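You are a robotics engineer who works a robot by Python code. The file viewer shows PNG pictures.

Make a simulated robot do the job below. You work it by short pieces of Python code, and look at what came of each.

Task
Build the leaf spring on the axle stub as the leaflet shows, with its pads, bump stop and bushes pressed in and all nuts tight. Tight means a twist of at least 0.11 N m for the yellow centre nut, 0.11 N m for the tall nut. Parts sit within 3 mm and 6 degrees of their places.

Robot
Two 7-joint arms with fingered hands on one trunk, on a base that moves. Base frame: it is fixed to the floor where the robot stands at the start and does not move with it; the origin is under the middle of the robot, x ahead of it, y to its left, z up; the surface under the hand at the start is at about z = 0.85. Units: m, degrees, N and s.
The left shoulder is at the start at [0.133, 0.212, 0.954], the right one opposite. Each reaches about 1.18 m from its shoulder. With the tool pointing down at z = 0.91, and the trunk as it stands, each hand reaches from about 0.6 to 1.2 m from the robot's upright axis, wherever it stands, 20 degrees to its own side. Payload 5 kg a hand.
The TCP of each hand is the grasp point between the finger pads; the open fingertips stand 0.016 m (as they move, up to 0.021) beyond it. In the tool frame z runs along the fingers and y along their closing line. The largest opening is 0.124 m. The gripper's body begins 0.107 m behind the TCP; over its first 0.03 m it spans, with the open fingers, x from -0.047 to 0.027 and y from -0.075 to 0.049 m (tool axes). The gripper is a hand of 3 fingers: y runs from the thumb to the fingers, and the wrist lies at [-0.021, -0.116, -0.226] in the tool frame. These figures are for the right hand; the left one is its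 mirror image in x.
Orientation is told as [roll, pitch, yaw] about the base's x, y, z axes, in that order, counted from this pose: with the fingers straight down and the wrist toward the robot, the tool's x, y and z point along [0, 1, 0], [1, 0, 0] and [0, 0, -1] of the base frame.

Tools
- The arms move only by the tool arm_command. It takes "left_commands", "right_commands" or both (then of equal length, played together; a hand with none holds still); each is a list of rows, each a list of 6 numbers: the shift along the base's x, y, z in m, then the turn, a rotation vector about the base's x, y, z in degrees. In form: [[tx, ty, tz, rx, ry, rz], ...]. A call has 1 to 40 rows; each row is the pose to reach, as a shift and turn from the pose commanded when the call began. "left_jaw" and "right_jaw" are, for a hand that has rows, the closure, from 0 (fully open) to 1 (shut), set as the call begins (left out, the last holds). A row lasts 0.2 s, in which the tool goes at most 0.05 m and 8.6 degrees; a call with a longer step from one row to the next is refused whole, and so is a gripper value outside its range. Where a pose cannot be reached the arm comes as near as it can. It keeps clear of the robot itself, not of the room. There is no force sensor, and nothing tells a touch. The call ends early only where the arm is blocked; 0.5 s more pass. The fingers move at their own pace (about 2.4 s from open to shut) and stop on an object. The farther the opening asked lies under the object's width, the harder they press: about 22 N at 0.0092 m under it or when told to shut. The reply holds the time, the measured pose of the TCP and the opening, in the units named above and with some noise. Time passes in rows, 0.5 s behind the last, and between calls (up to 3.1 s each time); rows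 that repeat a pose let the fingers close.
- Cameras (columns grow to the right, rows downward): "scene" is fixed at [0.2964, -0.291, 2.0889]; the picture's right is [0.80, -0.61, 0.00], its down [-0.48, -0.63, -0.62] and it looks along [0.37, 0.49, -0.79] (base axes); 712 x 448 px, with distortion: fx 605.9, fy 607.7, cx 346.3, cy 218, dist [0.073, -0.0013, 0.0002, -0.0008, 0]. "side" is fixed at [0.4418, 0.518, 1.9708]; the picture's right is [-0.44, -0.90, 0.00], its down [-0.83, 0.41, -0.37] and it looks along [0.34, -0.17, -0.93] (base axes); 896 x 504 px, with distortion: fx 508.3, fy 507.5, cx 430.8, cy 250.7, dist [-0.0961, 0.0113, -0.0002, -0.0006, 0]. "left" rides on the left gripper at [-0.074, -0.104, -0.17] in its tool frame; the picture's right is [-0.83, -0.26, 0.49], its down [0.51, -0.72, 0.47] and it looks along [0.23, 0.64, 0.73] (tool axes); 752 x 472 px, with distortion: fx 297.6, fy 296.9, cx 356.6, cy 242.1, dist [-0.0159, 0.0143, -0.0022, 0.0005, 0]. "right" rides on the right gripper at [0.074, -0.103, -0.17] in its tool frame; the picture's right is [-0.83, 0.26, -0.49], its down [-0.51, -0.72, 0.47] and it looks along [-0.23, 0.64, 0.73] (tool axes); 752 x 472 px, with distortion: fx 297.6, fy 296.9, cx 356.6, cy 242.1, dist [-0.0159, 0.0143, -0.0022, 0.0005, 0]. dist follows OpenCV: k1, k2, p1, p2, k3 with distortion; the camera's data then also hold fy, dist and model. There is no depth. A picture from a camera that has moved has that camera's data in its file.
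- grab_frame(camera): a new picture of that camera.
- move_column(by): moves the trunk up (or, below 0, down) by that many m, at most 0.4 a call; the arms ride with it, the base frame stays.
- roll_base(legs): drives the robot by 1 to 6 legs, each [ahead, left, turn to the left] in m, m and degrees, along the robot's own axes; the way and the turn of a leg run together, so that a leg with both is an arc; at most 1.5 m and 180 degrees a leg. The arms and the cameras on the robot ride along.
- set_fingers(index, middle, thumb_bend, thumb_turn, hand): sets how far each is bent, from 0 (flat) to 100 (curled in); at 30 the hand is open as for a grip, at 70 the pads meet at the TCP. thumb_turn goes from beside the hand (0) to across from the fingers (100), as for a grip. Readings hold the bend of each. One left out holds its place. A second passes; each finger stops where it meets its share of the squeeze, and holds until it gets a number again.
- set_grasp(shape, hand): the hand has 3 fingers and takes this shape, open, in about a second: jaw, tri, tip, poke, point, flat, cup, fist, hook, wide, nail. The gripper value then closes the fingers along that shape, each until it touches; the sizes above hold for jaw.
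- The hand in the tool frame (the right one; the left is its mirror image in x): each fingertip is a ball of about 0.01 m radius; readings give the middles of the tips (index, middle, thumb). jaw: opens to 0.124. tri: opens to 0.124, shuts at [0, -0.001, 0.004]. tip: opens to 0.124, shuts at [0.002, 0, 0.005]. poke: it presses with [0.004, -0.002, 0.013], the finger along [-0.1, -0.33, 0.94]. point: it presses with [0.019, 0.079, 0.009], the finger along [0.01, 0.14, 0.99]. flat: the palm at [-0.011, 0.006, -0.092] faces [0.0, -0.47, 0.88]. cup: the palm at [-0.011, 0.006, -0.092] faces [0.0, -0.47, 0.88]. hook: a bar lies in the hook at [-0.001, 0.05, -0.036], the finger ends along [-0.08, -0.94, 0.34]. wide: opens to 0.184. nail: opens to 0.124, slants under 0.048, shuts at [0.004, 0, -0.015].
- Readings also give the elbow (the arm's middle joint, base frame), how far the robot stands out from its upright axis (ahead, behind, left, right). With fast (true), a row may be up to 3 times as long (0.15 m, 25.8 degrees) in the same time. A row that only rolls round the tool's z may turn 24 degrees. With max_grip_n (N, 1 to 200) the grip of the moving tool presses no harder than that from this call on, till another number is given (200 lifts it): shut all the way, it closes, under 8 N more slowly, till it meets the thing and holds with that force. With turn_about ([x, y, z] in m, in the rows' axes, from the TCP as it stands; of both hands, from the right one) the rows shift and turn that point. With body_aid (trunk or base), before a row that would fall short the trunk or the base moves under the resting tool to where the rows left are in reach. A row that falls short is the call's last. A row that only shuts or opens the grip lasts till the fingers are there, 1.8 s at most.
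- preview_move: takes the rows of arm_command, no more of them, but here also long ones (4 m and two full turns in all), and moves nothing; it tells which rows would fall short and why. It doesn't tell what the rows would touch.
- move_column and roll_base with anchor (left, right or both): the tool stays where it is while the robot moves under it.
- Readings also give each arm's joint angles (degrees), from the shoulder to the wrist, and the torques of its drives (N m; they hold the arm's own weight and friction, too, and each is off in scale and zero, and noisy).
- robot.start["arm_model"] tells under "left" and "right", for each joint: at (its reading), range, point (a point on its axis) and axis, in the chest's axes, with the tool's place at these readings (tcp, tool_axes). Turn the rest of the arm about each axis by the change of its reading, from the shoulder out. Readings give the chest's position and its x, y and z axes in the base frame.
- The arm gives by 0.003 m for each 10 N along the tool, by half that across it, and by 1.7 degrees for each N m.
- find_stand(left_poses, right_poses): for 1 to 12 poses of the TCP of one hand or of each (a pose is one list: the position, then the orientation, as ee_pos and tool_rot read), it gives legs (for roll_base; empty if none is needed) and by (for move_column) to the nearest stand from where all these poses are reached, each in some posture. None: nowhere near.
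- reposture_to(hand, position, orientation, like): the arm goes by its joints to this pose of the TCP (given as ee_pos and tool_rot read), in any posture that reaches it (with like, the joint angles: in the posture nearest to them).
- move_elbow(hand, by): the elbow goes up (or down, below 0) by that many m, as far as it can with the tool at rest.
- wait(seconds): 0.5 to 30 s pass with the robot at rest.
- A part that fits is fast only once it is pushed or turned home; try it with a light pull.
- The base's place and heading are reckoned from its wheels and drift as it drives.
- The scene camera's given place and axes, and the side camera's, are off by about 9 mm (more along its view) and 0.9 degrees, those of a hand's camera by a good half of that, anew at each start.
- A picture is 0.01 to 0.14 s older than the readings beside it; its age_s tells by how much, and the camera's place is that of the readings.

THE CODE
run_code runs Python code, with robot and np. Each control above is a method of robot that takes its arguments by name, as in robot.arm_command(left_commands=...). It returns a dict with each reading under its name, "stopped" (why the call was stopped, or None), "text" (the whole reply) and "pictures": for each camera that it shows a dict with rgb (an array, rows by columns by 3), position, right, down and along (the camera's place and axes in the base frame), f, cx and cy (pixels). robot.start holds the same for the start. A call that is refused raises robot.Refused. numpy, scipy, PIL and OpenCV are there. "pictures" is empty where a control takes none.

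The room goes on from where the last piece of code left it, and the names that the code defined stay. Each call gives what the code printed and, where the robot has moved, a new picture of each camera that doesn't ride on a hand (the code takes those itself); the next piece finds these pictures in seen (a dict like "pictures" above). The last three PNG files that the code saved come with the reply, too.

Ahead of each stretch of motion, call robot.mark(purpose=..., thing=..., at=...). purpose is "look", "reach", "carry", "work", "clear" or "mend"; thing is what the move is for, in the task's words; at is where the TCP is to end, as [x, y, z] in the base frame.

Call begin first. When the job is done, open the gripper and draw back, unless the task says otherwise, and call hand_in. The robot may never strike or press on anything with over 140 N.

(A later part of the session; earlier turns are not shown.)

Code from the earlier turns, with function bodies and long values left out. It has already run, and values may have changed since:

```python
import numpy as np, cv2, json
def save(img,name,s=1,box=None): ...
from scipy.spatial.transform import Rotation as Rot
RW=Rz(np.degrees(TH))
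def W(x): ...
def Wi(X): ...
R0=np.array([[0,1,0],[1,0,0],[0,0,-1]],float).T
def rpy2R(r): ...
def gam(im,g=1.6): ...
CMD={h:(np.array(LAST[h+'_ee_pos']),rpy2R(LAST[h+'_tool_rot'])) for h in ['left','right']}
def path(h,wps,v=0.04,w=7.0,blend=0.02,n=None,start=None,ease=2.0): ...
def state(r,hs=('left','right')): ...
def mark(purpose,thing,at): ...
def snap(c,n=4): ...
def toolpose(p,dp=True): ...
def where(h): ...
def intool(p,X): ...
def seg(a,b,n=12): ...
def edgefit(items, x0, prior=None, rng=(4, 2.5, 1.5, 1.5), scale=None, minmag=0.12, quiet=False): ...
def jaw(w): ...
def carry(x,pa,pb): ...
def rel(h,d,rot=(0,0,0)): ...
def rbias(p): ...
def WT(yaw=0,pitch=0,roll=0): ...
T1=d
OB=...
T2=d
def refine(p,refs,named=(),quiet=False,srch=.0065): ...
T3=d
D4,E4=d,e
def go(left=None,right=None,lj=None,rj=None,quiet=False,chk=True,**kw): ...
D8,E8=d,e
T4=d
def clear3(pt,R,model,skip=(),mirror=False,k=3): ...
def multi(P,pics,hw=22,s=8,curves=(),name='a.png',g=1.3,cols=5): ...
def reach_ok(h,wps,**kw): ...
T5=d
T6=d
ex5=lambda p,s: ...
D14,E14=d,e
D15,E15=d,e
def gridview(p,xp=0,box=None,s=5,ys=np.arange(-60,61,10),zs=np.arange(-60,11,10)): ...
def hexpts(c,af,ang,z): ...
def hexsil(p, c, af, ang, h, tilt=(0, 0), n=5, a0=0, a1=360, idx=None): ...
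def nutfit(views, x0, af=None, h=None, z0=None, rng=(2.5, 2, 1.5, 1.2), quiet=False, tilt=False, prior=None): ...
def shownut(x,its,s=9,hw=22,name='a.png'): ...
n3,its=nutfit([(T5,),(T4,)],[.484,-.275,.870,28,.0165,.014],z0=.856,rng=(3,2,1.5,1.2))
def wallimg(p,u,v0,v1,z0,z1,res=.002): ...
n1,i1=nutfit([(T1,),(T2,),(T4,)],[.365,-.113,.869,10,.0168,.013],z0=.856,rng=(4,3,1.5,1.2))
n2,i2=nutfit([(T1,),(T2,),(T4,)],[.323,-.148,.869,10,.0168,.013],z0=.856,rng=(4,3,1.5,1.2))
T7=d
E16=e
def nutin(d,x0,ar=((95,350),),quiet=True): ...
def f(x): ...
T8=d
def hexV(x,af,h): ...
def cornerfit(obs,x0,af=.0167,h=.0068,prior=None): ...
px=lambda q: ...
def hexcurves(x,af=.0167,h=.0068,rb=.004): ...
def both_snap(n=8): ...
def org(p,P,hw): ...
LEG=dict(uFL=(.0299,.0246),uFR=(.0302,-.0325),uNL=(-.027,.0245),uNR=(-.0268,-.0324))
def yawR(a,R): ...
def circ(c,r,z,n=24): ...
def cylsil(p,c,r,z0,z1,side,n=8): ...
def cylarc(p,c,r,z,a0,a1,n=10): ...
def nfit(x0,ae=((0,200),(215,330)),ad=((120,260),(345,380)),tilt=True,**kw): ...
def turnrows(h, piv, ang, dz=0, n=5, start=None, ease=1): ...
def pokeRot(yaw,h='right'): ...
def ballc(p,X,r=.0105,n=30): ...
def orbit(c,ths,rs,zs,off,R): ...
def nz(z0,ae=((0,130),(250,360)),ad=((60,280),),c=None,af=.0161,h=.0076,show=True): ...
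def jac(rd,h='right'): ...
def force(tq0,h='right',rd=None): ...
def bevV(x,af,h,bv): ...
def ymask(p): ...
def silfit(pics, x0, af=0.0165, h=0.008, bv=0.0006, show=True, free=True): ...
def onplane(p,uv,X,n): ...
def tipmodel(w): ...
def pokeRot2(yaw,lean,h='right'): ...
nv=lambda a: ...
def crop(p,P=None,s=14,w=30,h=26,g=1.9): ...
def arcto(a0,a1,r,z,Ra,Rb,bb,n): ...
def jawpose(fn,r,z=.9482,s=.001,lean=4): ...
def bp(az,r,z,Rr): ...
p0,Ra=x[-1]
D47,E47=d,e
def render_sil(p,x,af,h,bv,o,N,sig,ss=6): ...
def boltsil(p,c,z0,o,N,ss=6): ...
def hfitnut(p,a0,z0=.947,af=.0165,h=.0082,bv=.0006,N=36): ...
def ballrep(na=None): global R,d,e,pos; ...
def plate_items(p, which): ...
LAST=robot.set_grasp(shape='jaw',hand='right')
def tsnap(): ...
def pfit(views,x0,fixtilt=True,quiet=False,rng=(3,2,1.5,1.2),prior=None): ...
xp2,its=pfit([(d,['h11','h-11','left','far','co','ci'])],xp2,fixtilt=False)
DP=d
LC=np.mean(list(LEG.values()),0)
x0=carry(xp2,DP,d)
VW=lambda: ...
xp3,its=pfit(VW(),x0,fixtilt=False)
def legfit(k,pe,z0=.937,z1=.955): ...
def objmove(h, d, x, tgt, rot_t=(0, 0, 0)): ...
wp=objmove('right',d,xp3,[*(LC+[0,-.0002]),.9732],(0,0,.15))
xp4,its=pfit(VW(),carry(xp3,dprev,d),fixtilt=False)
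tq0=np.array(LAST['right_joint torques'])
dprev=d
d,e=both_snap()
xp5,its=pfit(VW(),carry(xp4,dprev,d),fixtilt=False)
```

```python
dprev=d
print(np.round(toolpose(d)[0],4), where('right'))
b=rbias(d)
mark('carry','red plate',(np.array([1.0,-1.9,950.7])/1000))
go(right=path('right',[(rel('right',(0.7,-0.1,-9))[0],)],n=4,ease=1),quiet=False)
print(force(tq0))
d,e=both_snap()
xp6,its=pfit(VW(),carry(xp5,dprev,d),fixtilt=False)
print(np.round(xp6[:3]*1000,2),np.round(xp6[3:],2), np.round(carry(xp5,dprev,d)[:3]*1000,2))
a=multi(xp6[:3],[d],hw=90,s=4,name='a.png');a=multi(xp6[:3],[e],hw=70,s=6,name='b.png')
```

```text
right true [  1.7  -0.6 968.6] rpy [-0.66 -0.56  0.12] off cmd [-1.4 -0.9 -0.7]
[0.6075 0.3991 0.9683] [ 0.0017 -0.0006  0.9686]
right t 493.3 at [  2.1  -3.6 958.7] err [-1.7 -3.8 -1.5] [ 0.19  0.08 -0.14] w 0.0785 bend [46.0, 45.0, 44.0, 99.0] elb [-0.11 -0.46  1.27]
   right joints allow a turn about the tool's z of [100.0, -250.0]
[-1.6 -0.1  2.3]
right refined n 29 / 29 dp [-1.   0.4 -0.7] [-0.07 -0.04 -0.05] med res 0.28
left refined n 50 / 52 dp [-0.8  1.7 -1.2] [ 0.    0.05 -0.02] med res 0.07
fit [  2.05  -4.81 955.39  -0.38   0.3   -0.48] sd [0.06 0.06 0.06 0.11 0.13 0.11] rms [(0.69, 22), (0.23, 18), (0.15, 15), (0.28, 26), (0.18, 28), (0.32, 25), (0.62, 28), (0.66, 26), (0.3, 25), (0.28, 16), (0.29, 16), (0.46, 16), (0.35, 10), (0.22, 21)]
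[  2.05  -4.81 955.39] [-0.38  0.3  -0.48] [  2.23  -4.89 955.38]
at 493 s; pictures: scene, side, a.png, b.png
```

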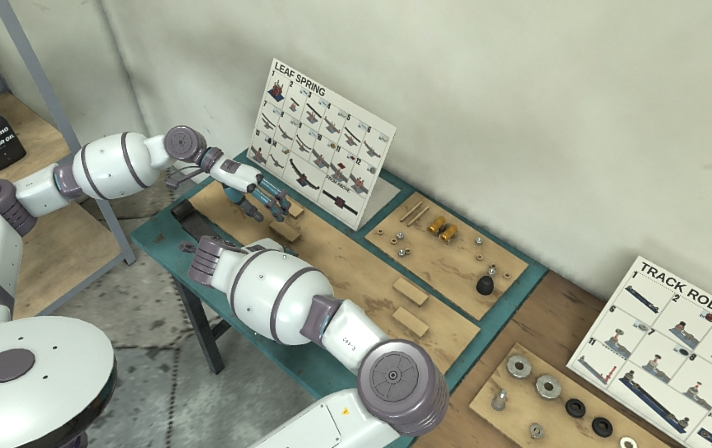

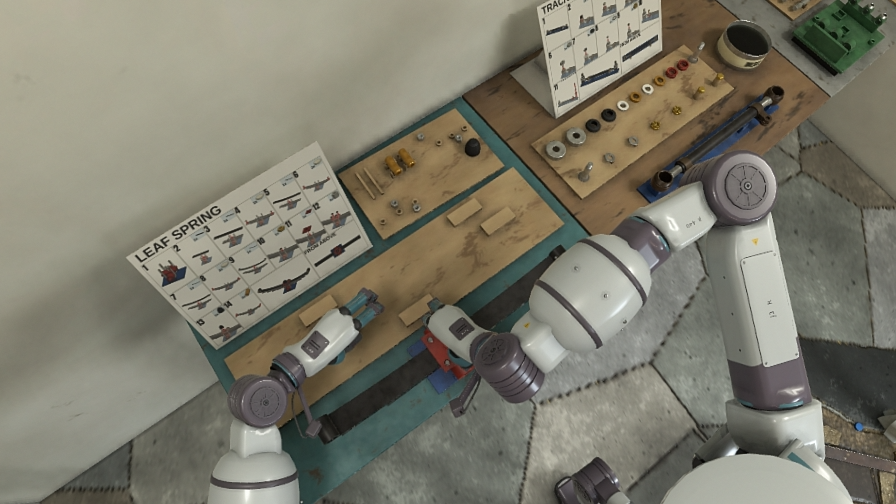

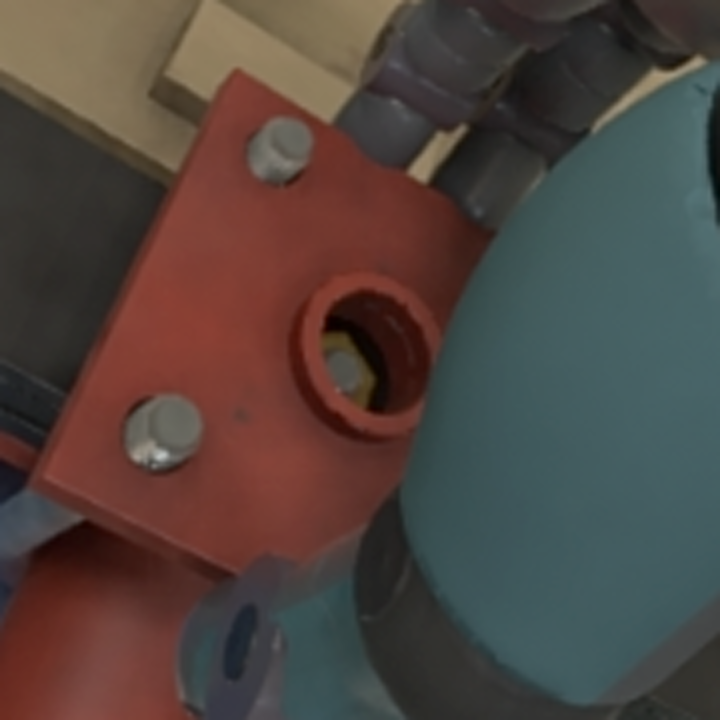

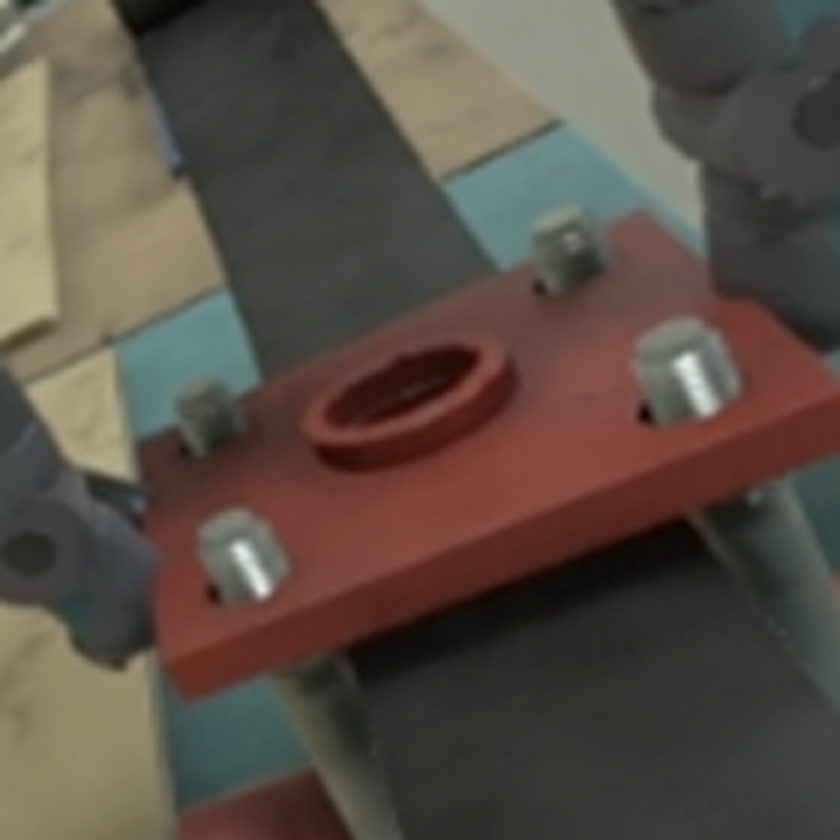

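```python
dprev=d
go(right=path('right',[(rel('right',(-0.4,0.7,-11))[0],)],n=5,ease=1),quiet=False)
print(force(tq0))
d,e=both_snap()
xp7,its=pfit(VW(),carry(xp6,dprev,d),fixtilt=False)
print(np.round(xp7[:3]*1000,2),np.round(xp7[3:],2), np.round(carry(xp6,dprev,d)[:3]*1000,2))
a=multi(xp7[:3],[d],hw=90,s=4,name='a.png');a=multi(xp7[:3],[e],hw=70,s=6,name='b.png')
```

```text
right t 494.5 at [  0.6  -1.5 951.2] err [-2.8 -2.4  2. ] [ 0.19 -0.02 -0.14] w 0.0785 bend [46.0, 45.0, 44.0, 99.0] elb [-0.11 -0.46  1.27]
   right joints allow a turn about the tool's z of [100.0, -250.0]
[-2.6 -0.3 -1.2]
right refined n 25 / 25 dp [-0.4  0.8 -0.6] [ 0.03  0.01 -0.11] med res 0.24
left refined n 55 / 57 dp [-0.6  1.6 -1.2] [-0.01  0.06 -0.03] med res 0.09
fit [  1.11  -3.56 946.86  -0.39  -0.06  -0.16] sd [0.05 0.06 0.06 0.11 0.12 0.09] rms [(0.3, 23), (0.31, 25), (0.17, 15), (0.18, 26), (0.27, 28), (0.48, 22), (0.29, 21), (0.13, 24), (0.39, 23), (0.25, 16), (0.3, 16), (0.69, 15), (0.45, 14), (0.22, 19)]
[  1.11  -3.56 946.86] [-0.39 -0.06 -0.16] [  1.02  -3.42 946.81]
at 495 s; pictures: scene, side, a.png, b.png
```

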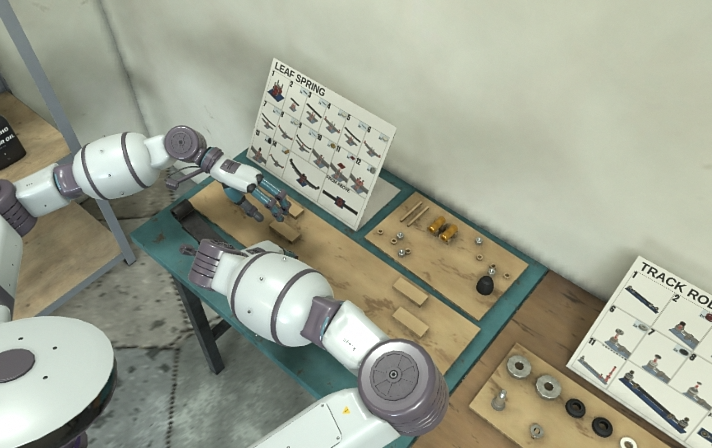

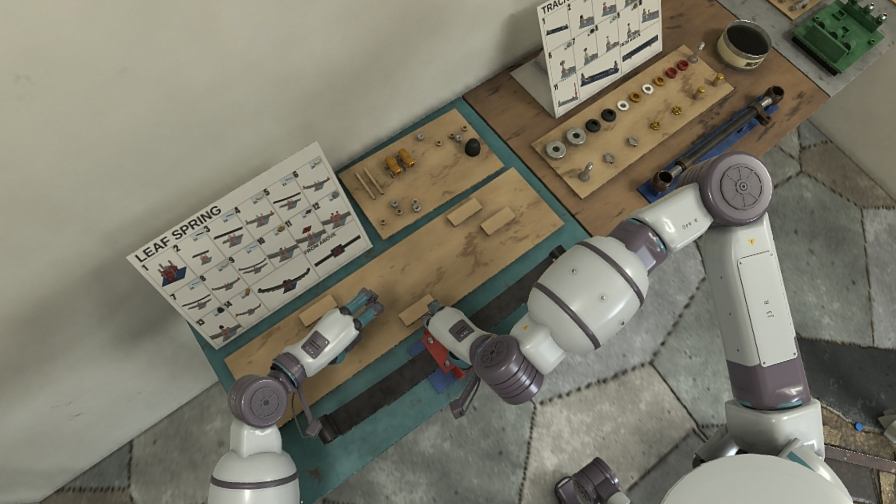

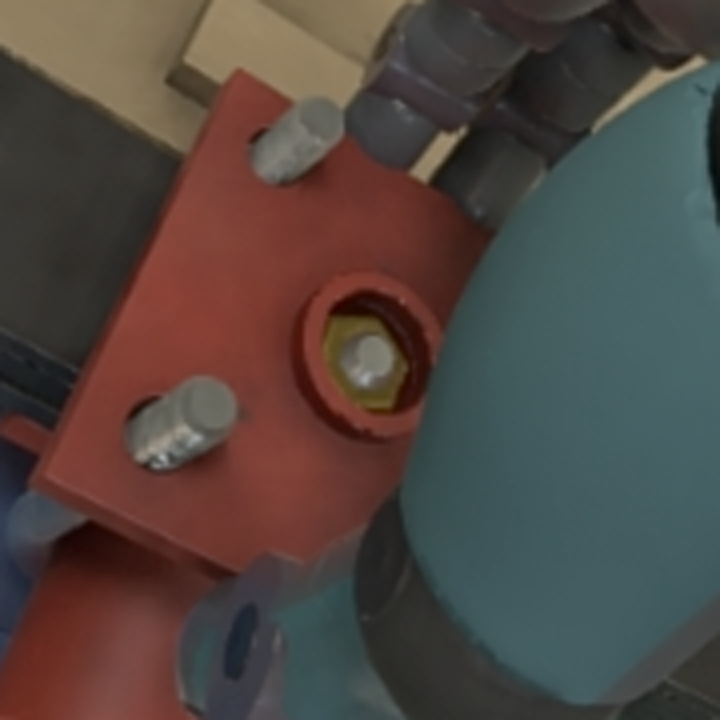

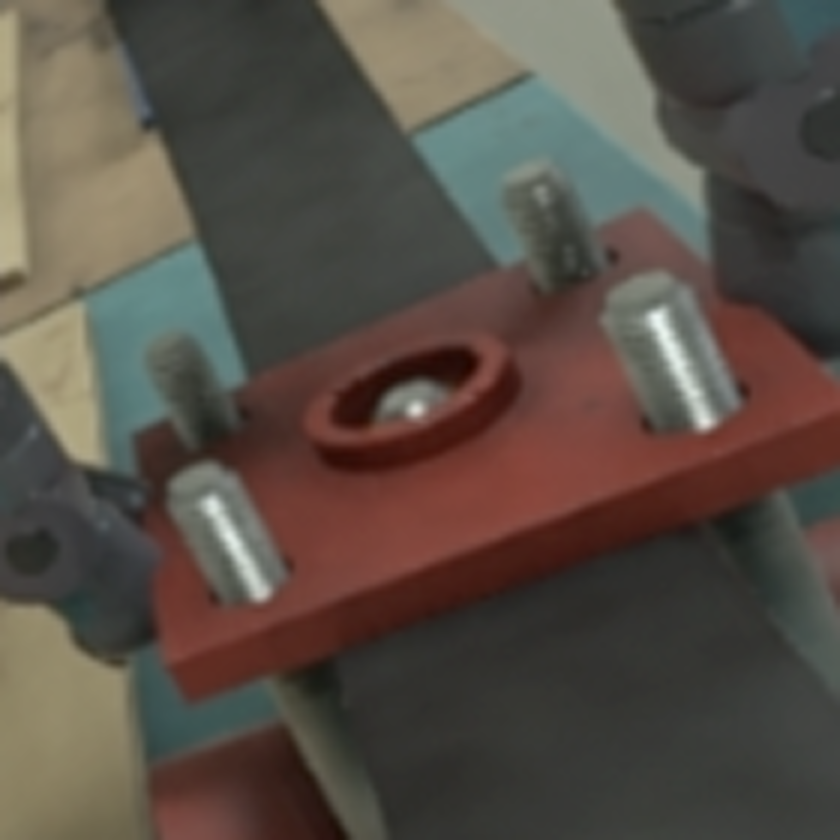

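```python
dprev=d
mark('work','red plate',(np.array([1.0,-1.5,950.7])/1000))
go(right=path('right',[(rel('right',(0.2,0,-3.0))[0],)],n=2,ease=1),quiet=False)
print(force(tq0))
d,e=both_snap()
xp8,its=pfit(VW(),carry(xp7,dprev,d),fixtilt=False)
print(np.round(xp8[:3]*1000,2),np.round(xp8[3:],2), np.round(carry(xp7,dprev,d)[:3]*1000,2))
a=multi(xp8[:3],[e],hw=70,s=6,name='b.png')
```

```text
right t 495.2 at [  1.9  -1.9 951.6] err [-1.7 -2.8  5.4] [ 0.19 -0.02 -0.14] w 0.0784 bend [46.0, 46.0, 44.0, 99.0] elb [-0.11 -0.45  1.27]
   right joints allow a turn about the tool's z of [100.0, -250.0]
[-0.4 -1.4 -7.8]
right refined n 26 / 27 dp [-0.4  0.9 -0.7] [ 0.02  0.01 -0.13] med res 0.31
left refined n 36 / 38 dp [-0.7  1.6 -2.1] [-0.01  0.09  0.03] med res 0.11
fit [  0.98  -3.4  946.9   -0.37   0.07  -0.22] sd [0.05 0.06 0.06 0.11 0.13 0.1 ] rms [(0.38, 24), (0.31, 25), (0.09, 13), (0.3, 27), (0.21, 27), (0.57, 25), (0.15, 24), (0.25, 26), (0.49, 21), (0.26, 16), (0.31, 15), (0.4, 14), (0.66, 14), (0.17, 21)]
[  0.98  -3.4  946.9 ] [-0.37  0.07 -0.22] [  1.29  -3.56 946.28]
at 495 s; pictures: scene, side, b.png
```

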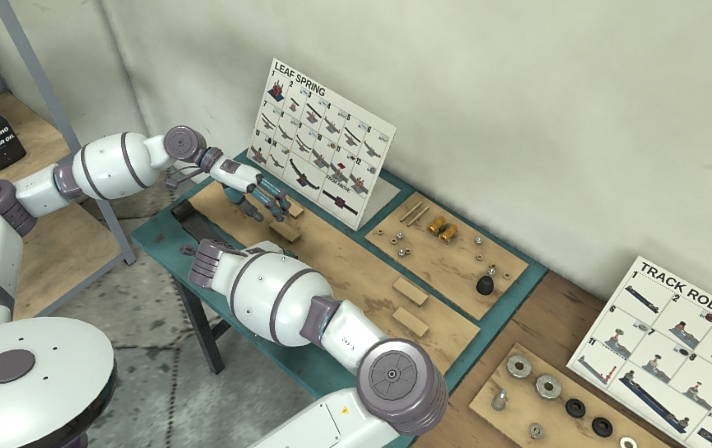

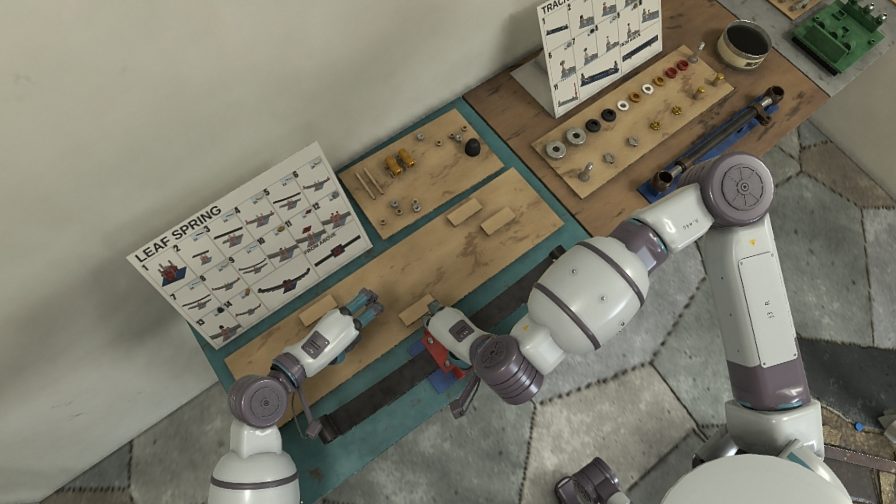

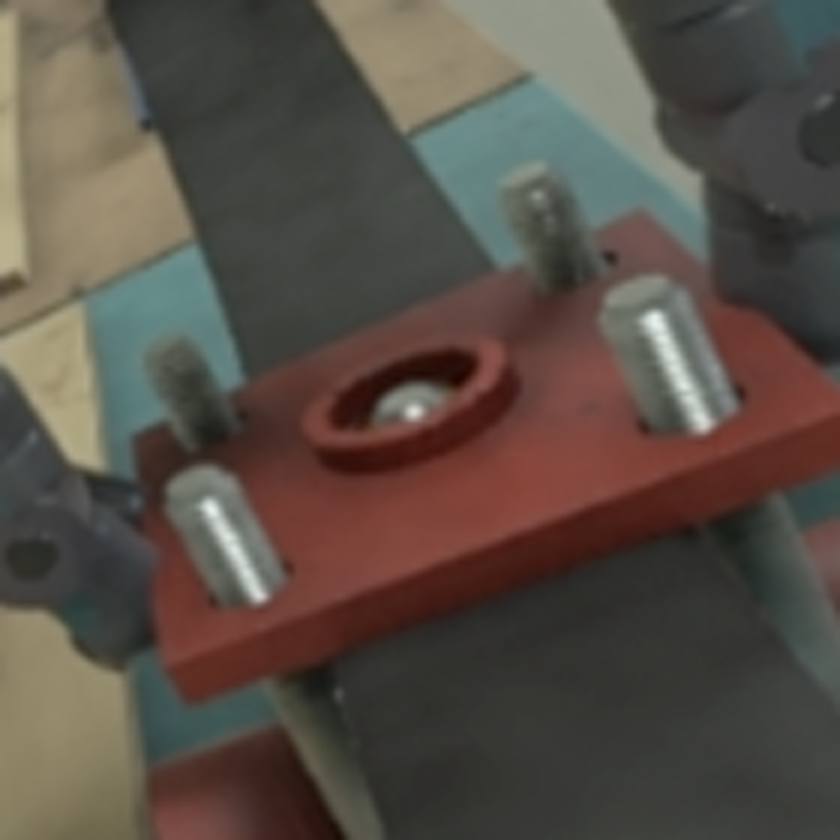

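```python
print({k:np.shape(v) for k,v in OB.items()}); print(n1,n2,n3,nz)
```

```text
{'bush1': (), 'bush2': (), 'cr1': (), 'cr2': (), 'plate': (), 'n1': (), 'n2': (), 'n3': (), 'n4': (), 'ny': (), 'stop': (), 'wall': (), 'r1': (), 'r2': (), 'r3': (), 'r4': (), 'r5': (), 'r6': (), 'uFL': (), 'uFR': (), 'uNL': (), 'uNR': ()}
[ 0.3652 -0.1127  0.8695 -7.0802  0.0163  0.0135] [ 0.3235 -0.1485  0.8691 22.8768  0.0165  0.0131] [ 0.4847 -0.2746  0.8685 23.7082  0.0163  0.0125] <function nz at 0x7fbe146ec860>
at 495 s; pictures: none, as the robot has not moved
```

```python
for k in range(17,53):
    p=globals().get('E%d'%k)
    if p is None: continue
    r=p['rd'];print(k,r['clock'],r['right_gripper_width'],r['right_bend'],np.round(np.array(r['right_fingertips'])*1000).astype(int).tolist(),np.round(Wi(np.array(r['right_ee_pos']))*1000,1),np.round(np.degrees(Rot.from_matrix(RW.T@rpy2R(r['right_tool_rot'])@R0.T).as_euler('xyz'))))
```

```text
17 366.9 0.0105 [74.0, 98.0, 50.0, 100.0] [[4, 15, -14], [-13, -4, -65], [3, -17, -16]] [ -0.2  -8.9 967. ] [  0. -14.  17.]
18 367.9 0.0105 [74.0, 98.0, 50.0, 100.0] [[4, 15, -14], [-13, -4, -65], [3, -17, -16]] [  2.5 -11.6 952.9] [  5. -18.   7.]
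19 368.9 0.0106 [74.0, 98.0, 50.0, 100.0] [[4, 15, -14], [-13, -4, -65], [3, -17, -17]] [  3.5 -11.8 948.5] [  5. -18.   7.]
20 370.5 0.0053 [76.0, 100.0, 50.0, 100.0] [[6, 9, -16], [-13, -3, -70], [2, -14, -17]] [ -2.1  -8.9 949.1] [  5. -17. -27.]
21 374.5 0.0 [64.0, 90.0, 100.0, 91.0] [[3, 10, 6], [-13, -5, -50], [16, 0, -44]] [ 24.5 -11.7 997.2] [  6. -19.  18.]
22 380.2 0.0 [70.0, 93.0, 100.0, 100.0] [[4, 2, 4], [-12, -4, -57], [8, -4, -50]] [ 13.7 -20.4 953.8] [  6. -20.  18.]
23 395.6 0.0 [65.0, 93.0, 100.0, 100.0] [[3, 12, 7], [-12, -4, -57], [8, -3, -50]] [ 11.6 -20.9 954.7] [  6. -19.  18.]
24 402.4 0.0284 [60.0, 93.0, 61.0, 100.0] [[2, 24, 5], [-12, -4, -57], [0, -25, 3]] [  3.3  -5.5 981.7] [ 0.  0. 14.]
25 406.6 0.0035 [66.0, 95.0, 69.0, 100.0] [[3, 13, 6], [-14, -4, -62], [-3, -15, 4]] [ -0.   -3.9 960.2] [  0.  -3. -20.]
26 413.0 0.0199 [61.0, 93.0, 63.0, 100.0] [[3, 20, 6], [-13, -4, -57], [1, -20, 4]] [ -1.1   1.5 956.7] [-0. -3. -0.]
27 420.3 0.0123 [63.0, 93.0, 67.0, 100.0] [[2, 18, 6], [-13, -4, -58], [-1, -18, 4]] [ -1.5  -4.  959.3] [ 0. -2. 17.]
28 422.4 0.013 [69.0, 97.0, 67.0, 100.0] [[4, 12, 4], [-12, -4, -64], [-7, -20, 3]] [  2.5  -4.8 957. ] [  0.  -3. -20.]
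29 428.3 0.0002 [72.0, 93.0, 100.0, 84.0] [[6, -6, 1], [-13, -4, -57], [22, 5, -43]] [ 20.   -3.5 957.9] [  6. -24.  12.]
30 429.4 0.0002 [72.0, 93.0, 100.0, 85.0] [[6, -6, 1], [-13, -4, -57], [22, 5, -43]] [ 24.6  -2.2 953. ] [  7. -24.  20.]
31 430.9 0.0002 [63.0, 93.0, 100.0, 100.0] [[3, 13, 7], [-13, -4, -57], [9, -3, -50]] [ 13.4  -5.2 950.8] [  6. -24.  20.]
32 432.7 0.0002 [71.0, 93.0, 100.0, 100.0] [[5, 2, 5], [-13, -4, -57], [8, -4, -50]] [  6.    9.4 952.8] [  6. -22.  14.]
33 434.2 0.0002 [70.0, 93.0, 100.0, 100.0] [[4, 3, 5], [-13, -4, -57], [8, -4, -50]] [  6.4   1.3 956.8] [  6. -22.  14.]
34 435.3 0.0002 [71.0, 93.0, 100.0, 100.0] [[5, -1, 4], [-13, -4, -57], [8, -4, -50]] [  3.8   9.8 953.1] [  6. -22.   4.]
35 437.0 0.0002 [68.0, 93.0, 100.0, 100.0] [[4, 6, 6], [-13, -4, -57], [8, -4, -50]] [  6.5   0.3 952.9] [  6. -22.   4.]
36 439.2 0.0002 [71.0, 93.0, 100.0, 100.0] [[3, 1, 4], [-13, -4, -57], [8, -4, -50]] [  7.6 -28.9 953.1] [  6. -22.  36.]
37 441.0 0.0002 [71.0, 93.0, 100.0, 100.0] [[6, -1, 3], [-13, -4, -57], [8, -5, -50]] [  4.8 -25.7 951.8] [  6. -22.  36.]
38 442.1 0.0002 [71.0, 93.0, 100.0, 100.0] [[5, -1, 4], [-13, -4, -57], [8, -5, -50]] [  3.3 -24.  953.4] [  6. -22.  35.]
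39 443.8 0.0002 [71.0, 93.0, 100.0, 100.0] [[5, 1, 4], [-13, -4, -57], [9, -5, -50]] [ -6.6 -25.  952.5] [  6. -22.  11.]
40 445.7 0.0002 [71.0, 93.0, 100.0, 100.0] [[5, 1, 4], [-13, -4, -57], [8, -4, -50]] [-14.6 -18.1 952.7] [  5. -22. -18.]
41 449.7 0.0002 [70.0, 93.0, 100.0, 100.0] [[4, 2, 4], [-13, -4, -57], [8, -4, -50]] [  1.1 -29.3 955.8] [  6. -23.  83.]
42 451.5 0.0002 [73.0, 93.0, 100.0, 100.0] [[6, -6, 1], [-13, -4, -57], [7, -5, -49]] [  6.  -17.4 953.6] [  6. -23.  83.]
43 454.2 0.0002 [76.0, 93.0, 100.0, 100.0] [[7, -13, -2], [-13, -4, -57], [8, -4, -50]] [  2.5 -10.9 958. ] [  7. -29.  53.]
44 456.6 0.0002 [75.0, 93.0, 100.0, 100.0] [[6, -11, -2], [-13, -4, -57], [9, -4, -50]] [ -3.5  -5.9 957.9] [  7. -29.  -2.]
45 458.5 0.0002 [76.0, 93.0, 100.0, 100.0] [[8, -14, -4], [-13, -4, -57], [8, -4, -50]] [  5.7   2.9 956.2] [  7. -29. -16.]
46 460.1 0.0002 [71.0, 93.0, 100.0, 100.0] [[5, -1, 3], [-13, -4, -57], [10, -4, -50]] [ -4.9   7.4 954. ] [  8. -29. -16.]
47 462.2 0.0002 [71.0, 93.0, 100.0, 100.0] [[5, 0, 3], [-13, -4, -57], [8, -3, -50]] [-27.7 -11.2 956.7] [  7. -29. -16.]
48 464.1 0.0002 [71.0, 93.0, 100.0, 100.0] [[5, 1, 4], [-13, -4, -57], [9, -4, -49]] [  1.    8.1 953.4] [  6. -22.   9.]
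49 465.9 0.0002 [68.0, 93.0, 100.0, 100.0] [[4, 5, 5], [-13, -4, -57], [9, -4, -49]] [ 10.4 -11.1 952.3] [  6. -22.   8.]
50 469.1 0.0002 [71.0, 93.0, 100.0, 100.0] [[4, 2, 4], [-13, -4, -57], [9, -4, -49]] [  5.7 -31.5 953.2] [  7. -29.  93.]
51 471.5 0.0002 [76.0, 93.0, 100.0, 100.0] [[8, -17, -5], [-13, -4, -57], [8, -7, -50]] [  7.6  -3.7 955.2] [  7. -29.  93.]
52 473.2 0.0002 [78.0, 93.0, 100.0, 100.0] [[8, -19, -8], [-13, -4, -57], [8, -5, -50]] [  7.1   1.6 957. ] [  6. -29.  79.]
at 495 s; pictures: none, as the robot has not moved
```

```python
def toolgrid(dd):
    pos,R=toolpose(dd);o=[]
    for z in(0,.01,.02): o.append(seg(pos+R@np.array([.002,-.04,z]),pos+R@np.array([.002,.04,z]),17))
    return o
ims=[]
for k in(24,26,27,28):
    p=globals()['E%d'%k];dd=globals()['D%d'%k];pos,R=toolpose(dd)
    ims.append(multi(Wi(pos),[p],hw=55,s=6,g=2.0,curves=toolgrid(dd),name=None))
save(np.vstack([np.hstack(ims[:2]),np.hstack(ims[2:])]),'a.png')
```

```text
at 495 s; pictures: a.png
```

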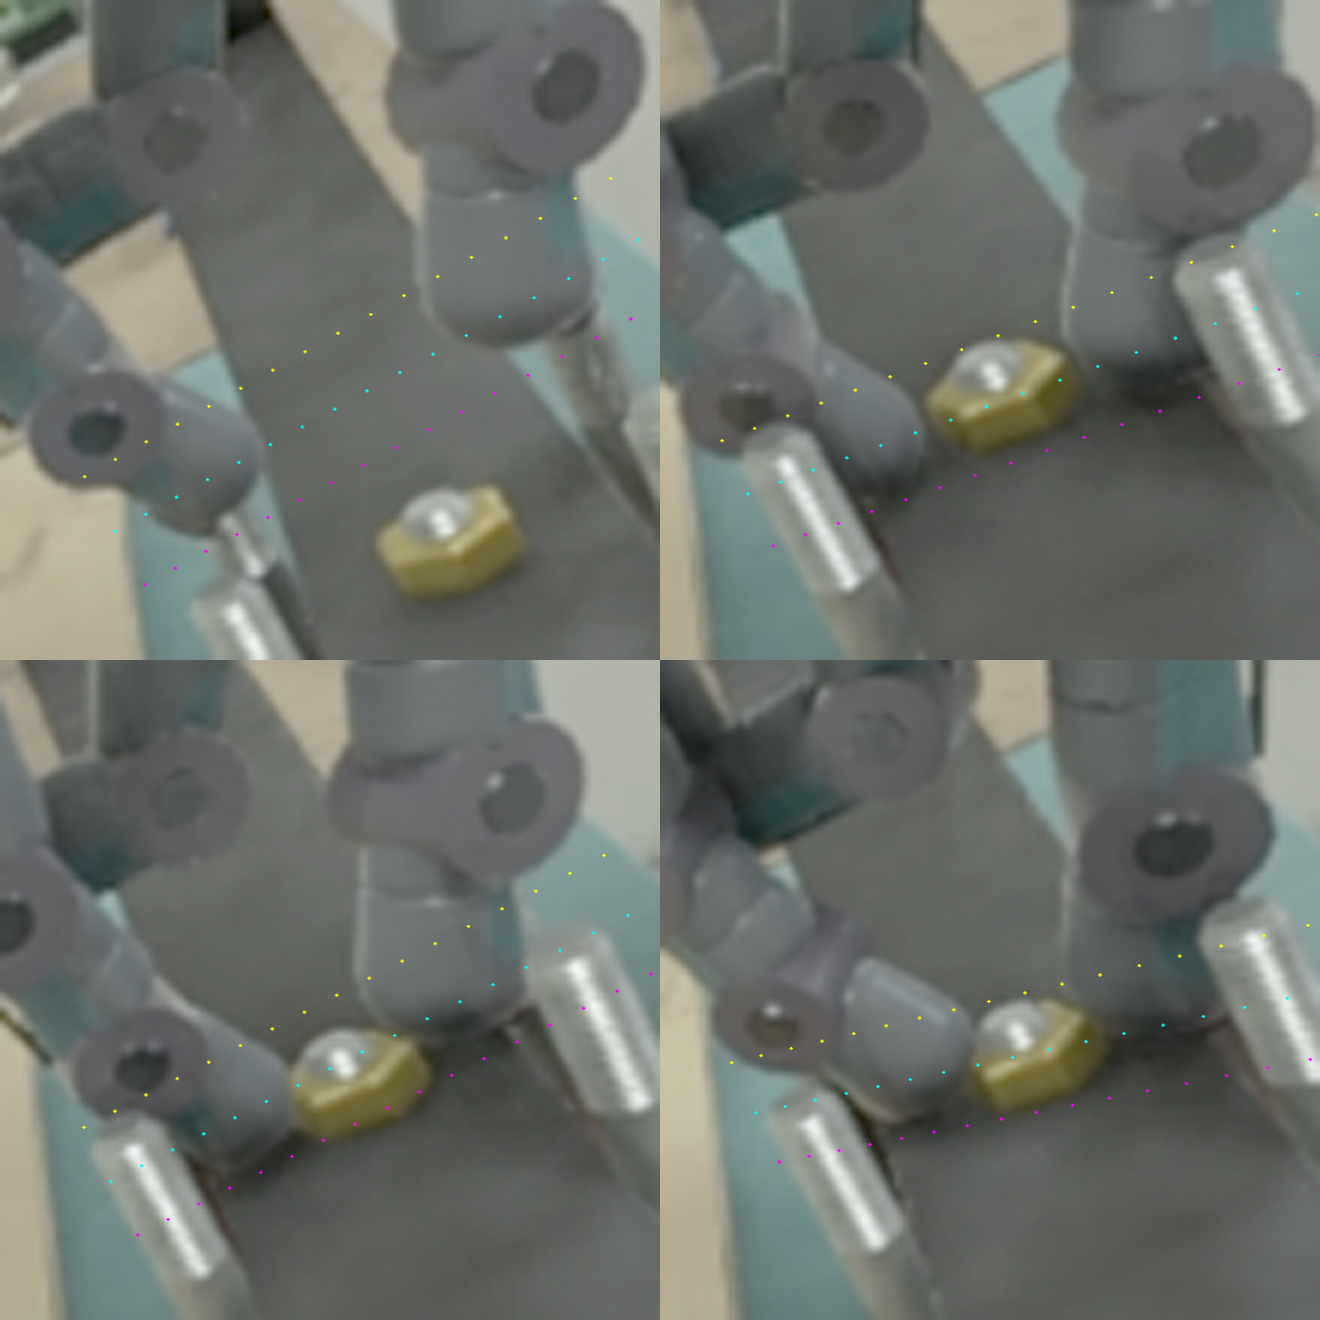

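```python
ims=[]
def toolgrid2(dd):
    pos,R=toolpose(dd);o=[]
    for z in(-.02,-.01,0): o.append(seg(pos+R@np.array([.003,-.04,z]),pos+R@np.array([.003,.04,z]),17))
    return o
for k in(17,20):
    p=globals()['E%d'%k];dd=globals()['D%d'%k];pos,R=toolpose(dd)
    ims.append(multi(Wi(pos)+[0,0,.01],[p],hw=55,s=6,g=2.0,curves=toolgrid2(dd),name=None))
save(np.hstack(ims),'a.png')
Ts=[T1,T2,T3,T4,T5,T6,T7,T8,DP]
for nm,p in zip('T1 T2 T3 T4 T5 T6 T7 T8 DP'.split(),Ts): print(nm,np.round(Wi(p['position'])*1000))
rows=[multi(np.array(c),[T4,T5,T6,T7,T8,DP],hw=18,s=6,name=None,cols=6,g=1.4) for c in([.3652,-.1127,.863],[.3235,-.1485,.863],[.4847,-.2746,.863],[.422,-.352,.863])]
w_=max(r.shape[1] for r in rows);save(np.vstack([np.pad(r,((0,0),(0,w_-r.shape[1]),(0,0))) for r in rows]),'b.png')
```

```text
T1 [ 250. -143. 1058.]
T2 [ 254. -239. 1039.]
T3 [ 311. -154. 1046.]
T4 [ 263. -271. 1042.]
T5 [ 451. -239. 1051.]
T6 [ 448. -237. 1029.]
T7 [ 349. -253. 1039.]
T8 [ 353. -251. 1020.]
DP [ 346.  -14. 1045.]
at 495 s; pictures: a.png, b.png
```

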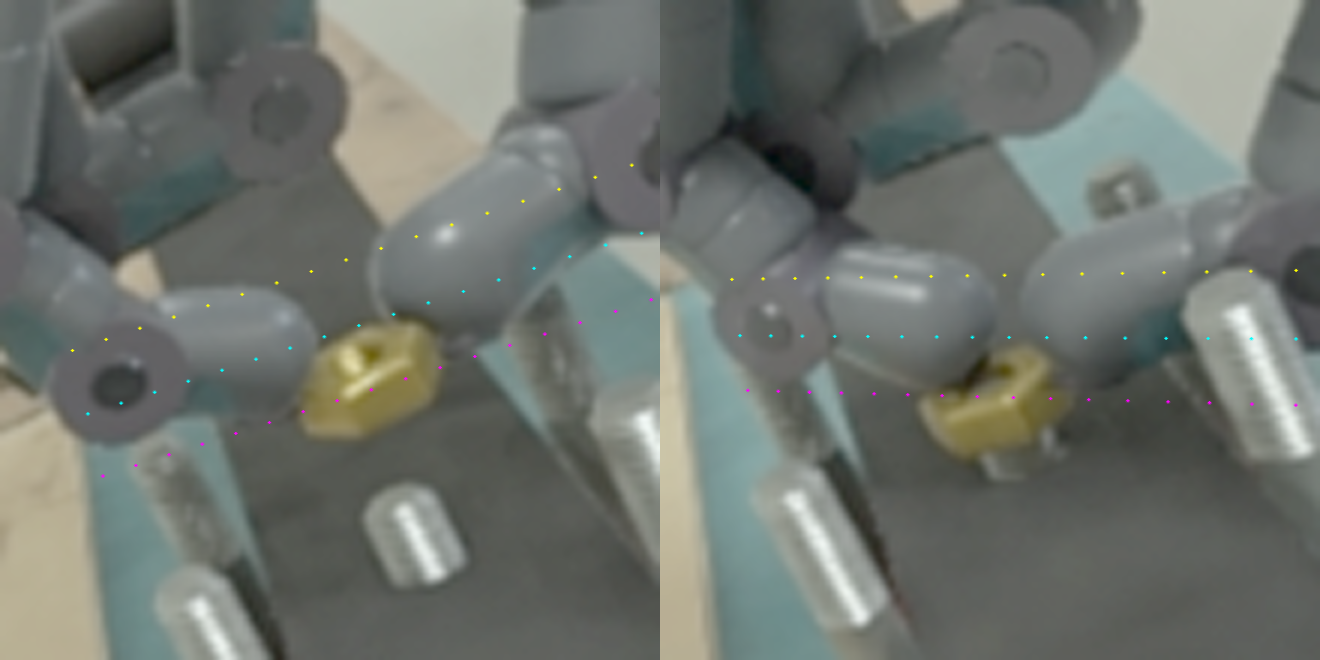

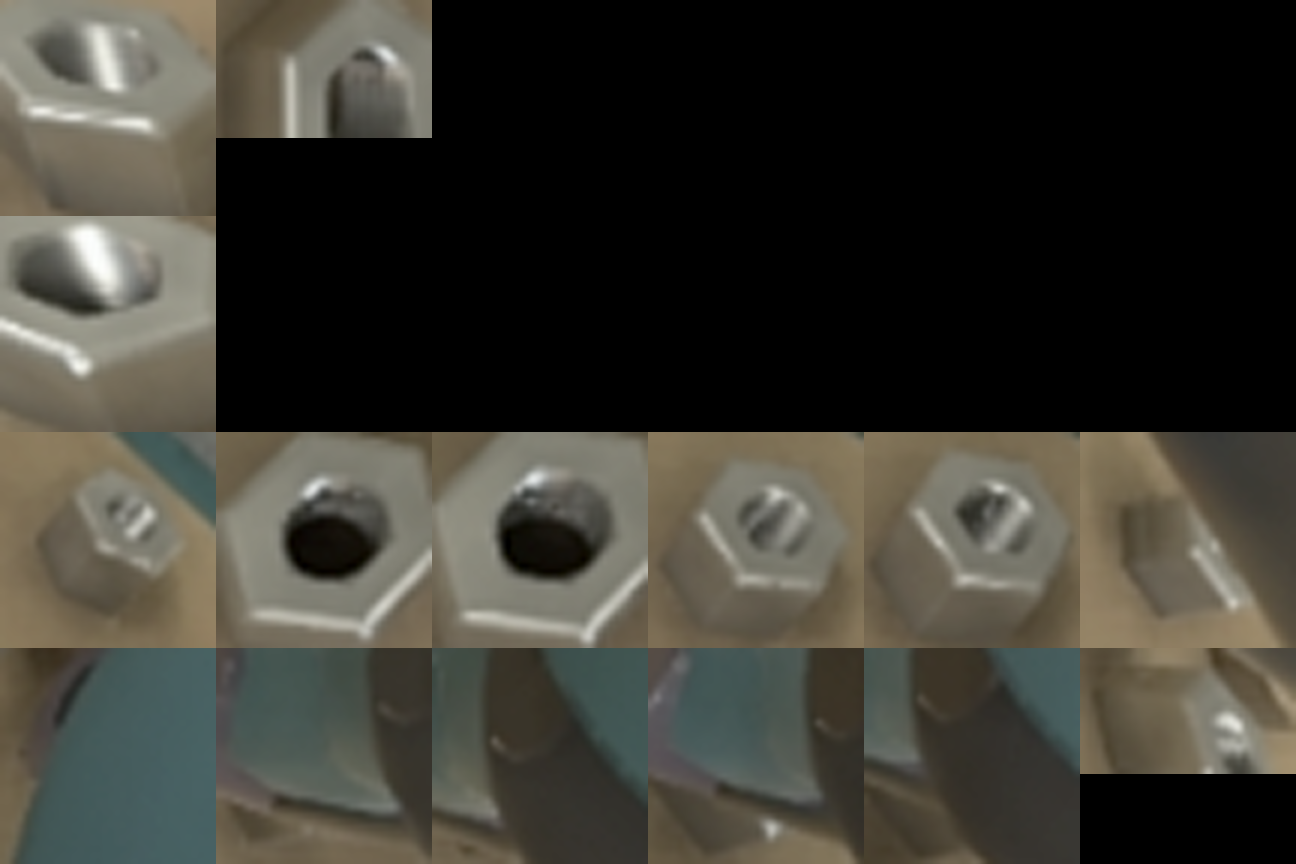

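```python
del OB['plate'],OB['ny']
Rg=WT(52.9,-3)
print(reach_ok('right',[((.002,0,1.01),WT(0,-1)),((.2,-.06,1.0),WT(30,-3)),((.365,-.113,.925),Rg),((.365,-.113,.875),Rg)]))
print(clear3([.3652,-.1127,.875],Rg,tipmodel(.030),skip=('n1',)))
Rg2=WT(82.9,-3);print(reach_ok('right',[((.002,0,1.01),WT(0,-1)),((.3235,-.1485,.925),Rg2),((.3235,-.1485,.875),Rg2)]),clear3([.3235,-.1485,.875],Rg2,tipmodel(.028),skip=('n2',)))
Rg2=WT(22.9,-3);print(clear3([.3235,-.1485,.875],Rg2,tipmodel(.026),skip=('n2',)))
for y in(-36.3,23.7,83.7):
    Rg3=WT(y,-3);print(y,reach_ok('right',[((.002,0,1.01),WT(0,-1)),((.4847,-.2746,.925),Rg3),((.4847,-.2746,.875),Rg3)]),clear3([.4847,-.2746,.875],Rg3,tipmodel(.028),skip=('n3',)))
```

```text
ok
[('r2', 5.8), ('n2', 6.0), ('r3', 8.3)]
ok [('r2', 6.0), ('r3', 6.8), ('n1', 19.5)]
[('r3', 3.8), ('n1', 5.9), ('r2', 11.1)]
-36.3 ok [('wall', 6.9), ('cr2', 22.3), ('bush2', 25.3)]
23.7 ok [('wall', 6.1), ('r4', 9.7), ('r5', 41.6)]
83.7 right hand would fall short: row 10, 11, 12 (row 10: the arm is stretched; short by 0.061 m and 9.0 degrees; no clear posture reaches the last pose from here; it does wit [('cr2', 14.8), ('bush2', 18.0), ('r4', 20.6)]
at 495 s; pictures: scene, side
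```

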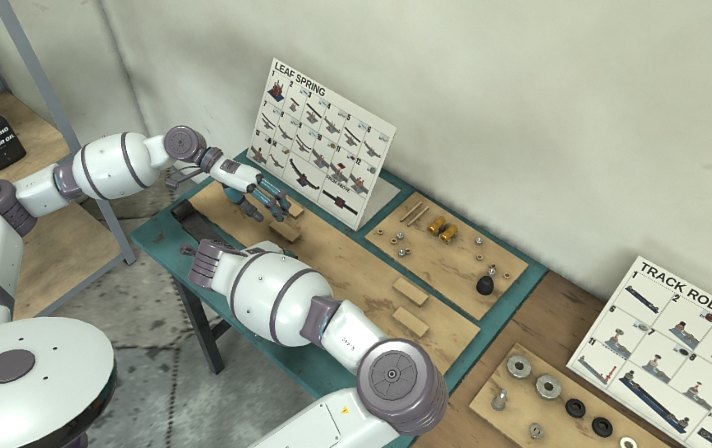

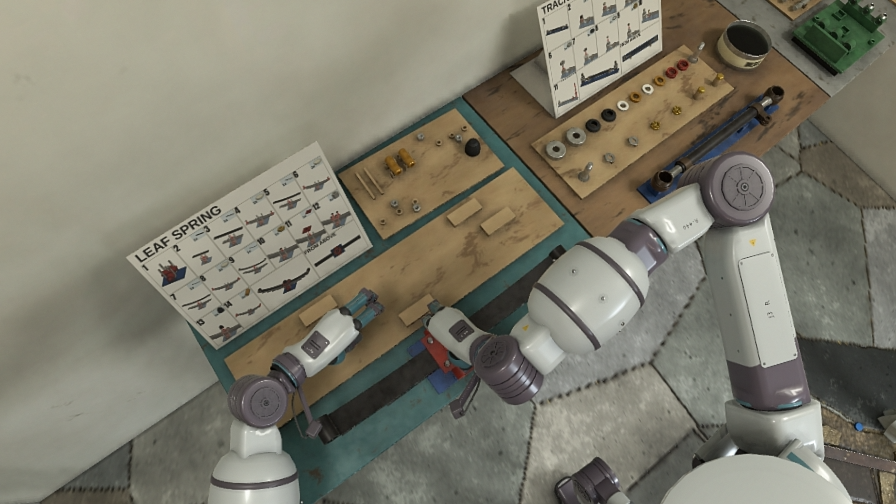

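```python
xPL=xp8.copy()
mark('clear','red plate',(.001,-.002,1.005))
go(right=[rel('right',(0,0,3)),rel('right',(0,0,5.5)),rel('right',(0,0,6))],rj=jaw(.102),quiet=False)
Rg=WT(82.9,-3)
mark('reach','tall nut',(.3235,-.1485,.92))
p0=Wi(CMD['right'][0])
go(right=path('right',[(p0+[0,0,.06],),((.17,-.07,1.0),WT(42,-3)),((.326,-.144,.96),Rg),((.326,-.144,.922),Rg)],v=.042,w=7.5,blend=.03),quiet=False)
LAST=robot.set_grasp(shape='tip',hand='right');state(LAST,['right'])
d=tsnap();where('right')
e=snap('left',8); refine(e,[E16,E15,E14,E8,E4],named=[])
xp9,its=pfit([(e,['holes','leftb','right','far','near','co'])],xPL,fixtilt=False,prior=lambda x:[(x[0]-xPL[0])/.002,(x[1]-xPL[1])/.002,(x[2]-xPL[2])/.002])
save(gam(d['rgb'],1.3),'a.png');multi(xp9[:3],[e],hw=70,s=6,name='b.png')
```

```text
Traceback (most recent call last):
  File "code355", line 3, in <module>
    go(right=[rel('right',(0,0,3)),rel('right',(0,0,5.5)),rel('right',(0,0,6))],rj=jaw(.102),quiet=False)
    ~~^^^^^^^^^^^^^^^^^^^^^^^^^^^^^^^^^^^^^^^^^^^^^^^^^^^^^^^^^^^^^^^^^^^^^^^^^^^^^^^^^^^^^^^^^^^^^^^^^^^
  File "code189", line 8, in go
    if 'every row is in reach' not in t: raise RuntimeError(t)
                                         ^^^^^^^^^^^^^^^^^^^^^
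RuntimeError: right hand would fall short: row 1, 2, 3 (row 1: joint 4 at its end (1 is at the shoulder); short by 0.594 m and 0.0 degrees; the last pose is in reach with the trunk moved by -0.2 m; with body_aid the robot looks for a place from which the rows are in reach)
right fingertips at the last pose, as now bent (base frame): [[0.047, 0.014, 0.947], [0.052, -0.008, 0.948], [-0.048, -0.012, 0.948]]
at 495 s; pictures: scene, side
```

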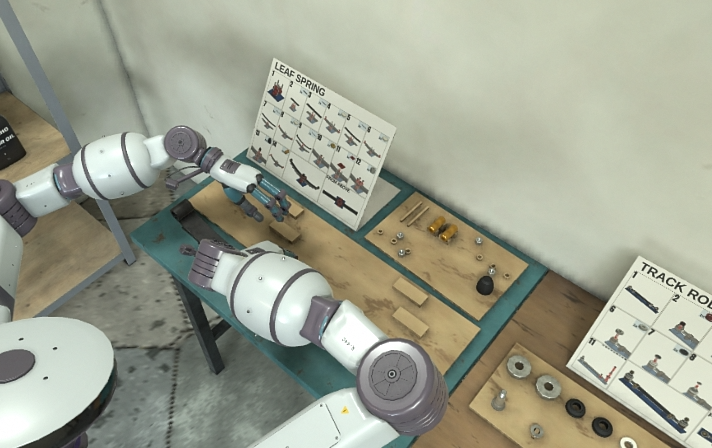

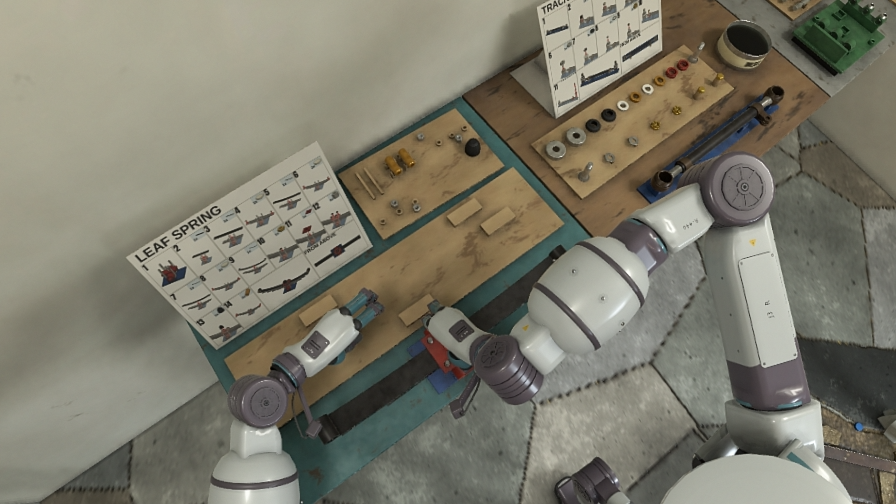

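```python
mark('clear','red plate',(.001,-.002,1.005))
go(right=path('right',[rel('right',(0,0,6))],n=3,ease=1),rj=jaw(.102),quiet=False)
Rg=WT(82.9,-3)
mark('reach','tall nut',(.3235,-.1485,.92))
p0=Wi(CMD['right'][0])
go(right=path('right',[(p0+[0,0,.06],),((.17,-.07,1.0),WT(42,-3)),((.326,-.144,.96),Rg),((.326,-.144,.922),Rg)],v=.042,w=7.5,blend=.03),quiet=False)
LAST=robot.set_grasp(shape='tip',hand='right');state(LAST,['right'])
d=tsnap();where('right')
e=snap('left',8); refine(e,[E16,E15,E14,E8,E4],named=[])
xp9,its=pfit([(e,['holes','leftb','right','far','near','co'])],xPL,fixtilt=False,prior=lambda x:[(x[0]-xPL[0])/.002,(x[1]-xPL[1])/.002,(x[2]-xPL[2])/.002])
save(gam(d['rgb'],1.3),'a.png');multi(xp9[:3],[e],hw=70,s=6,name='b.png')
```

```text
right t 496.2 at [  1.8  -1.7 952.4] err [-1.8 -2.6  0.2] [ 0.19 -0.02 -0.14] w 0.0929 bend [41.0, 41.0, 40.0, 99.0] elb [-0.11 -0.45  1.27]
   right joints allow a turn about the tool's z of [100.0, -250.0]
right t 499.9 at [ 324.2 -147.8  919.9] err [-1.8 -3.8 -2.1] [-0.    0.   -0.06] w 0.1043 bend [37.0, 37.0, 36.0, 98.0] elb [-0.08 -0.45  1.1 ]
   right joints allow a turn about the tool's z of [200.0, -30.0]
right t 500.8 at [ 324.1 -148.1  919.7] err [-1.9 -4.1 -2.3] [-0.11 -0.09 -0.26] w 0.1142 bend [31.0, 92.0, 35.0, 98.0] elb [-0.08 -0.45  1.1 ]
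right refined n 8 / 8 dp [-0.8 -2.7  1.1] [-0.13  0.03 -0.08] med res 0.81
right true [ 324.5 -148.3  919.9] rpy [-0.07 -3.01 82.8 ] off cmd [-1.5 -4.3 -2.1]
left refined n 40 / 42 dp [-0.6  1.5 -2.2] [-0.02  0.09  0.03] med res 0.09
fit [  1.47  -1.92 947.79  -0.25  -0.01  -0.29] sd [0.05 0.35 0.16 0.1  0.12 0.12] rms [(0.15, 27), (0.44, 28), (0.39, 28), (0.38, 28), (0.36, 16), (0.1, 15), (0.1, 16), (0.1, 16), (0.23, 18)]
at 504 s; pictures: scene, side, a.png, b.png
```

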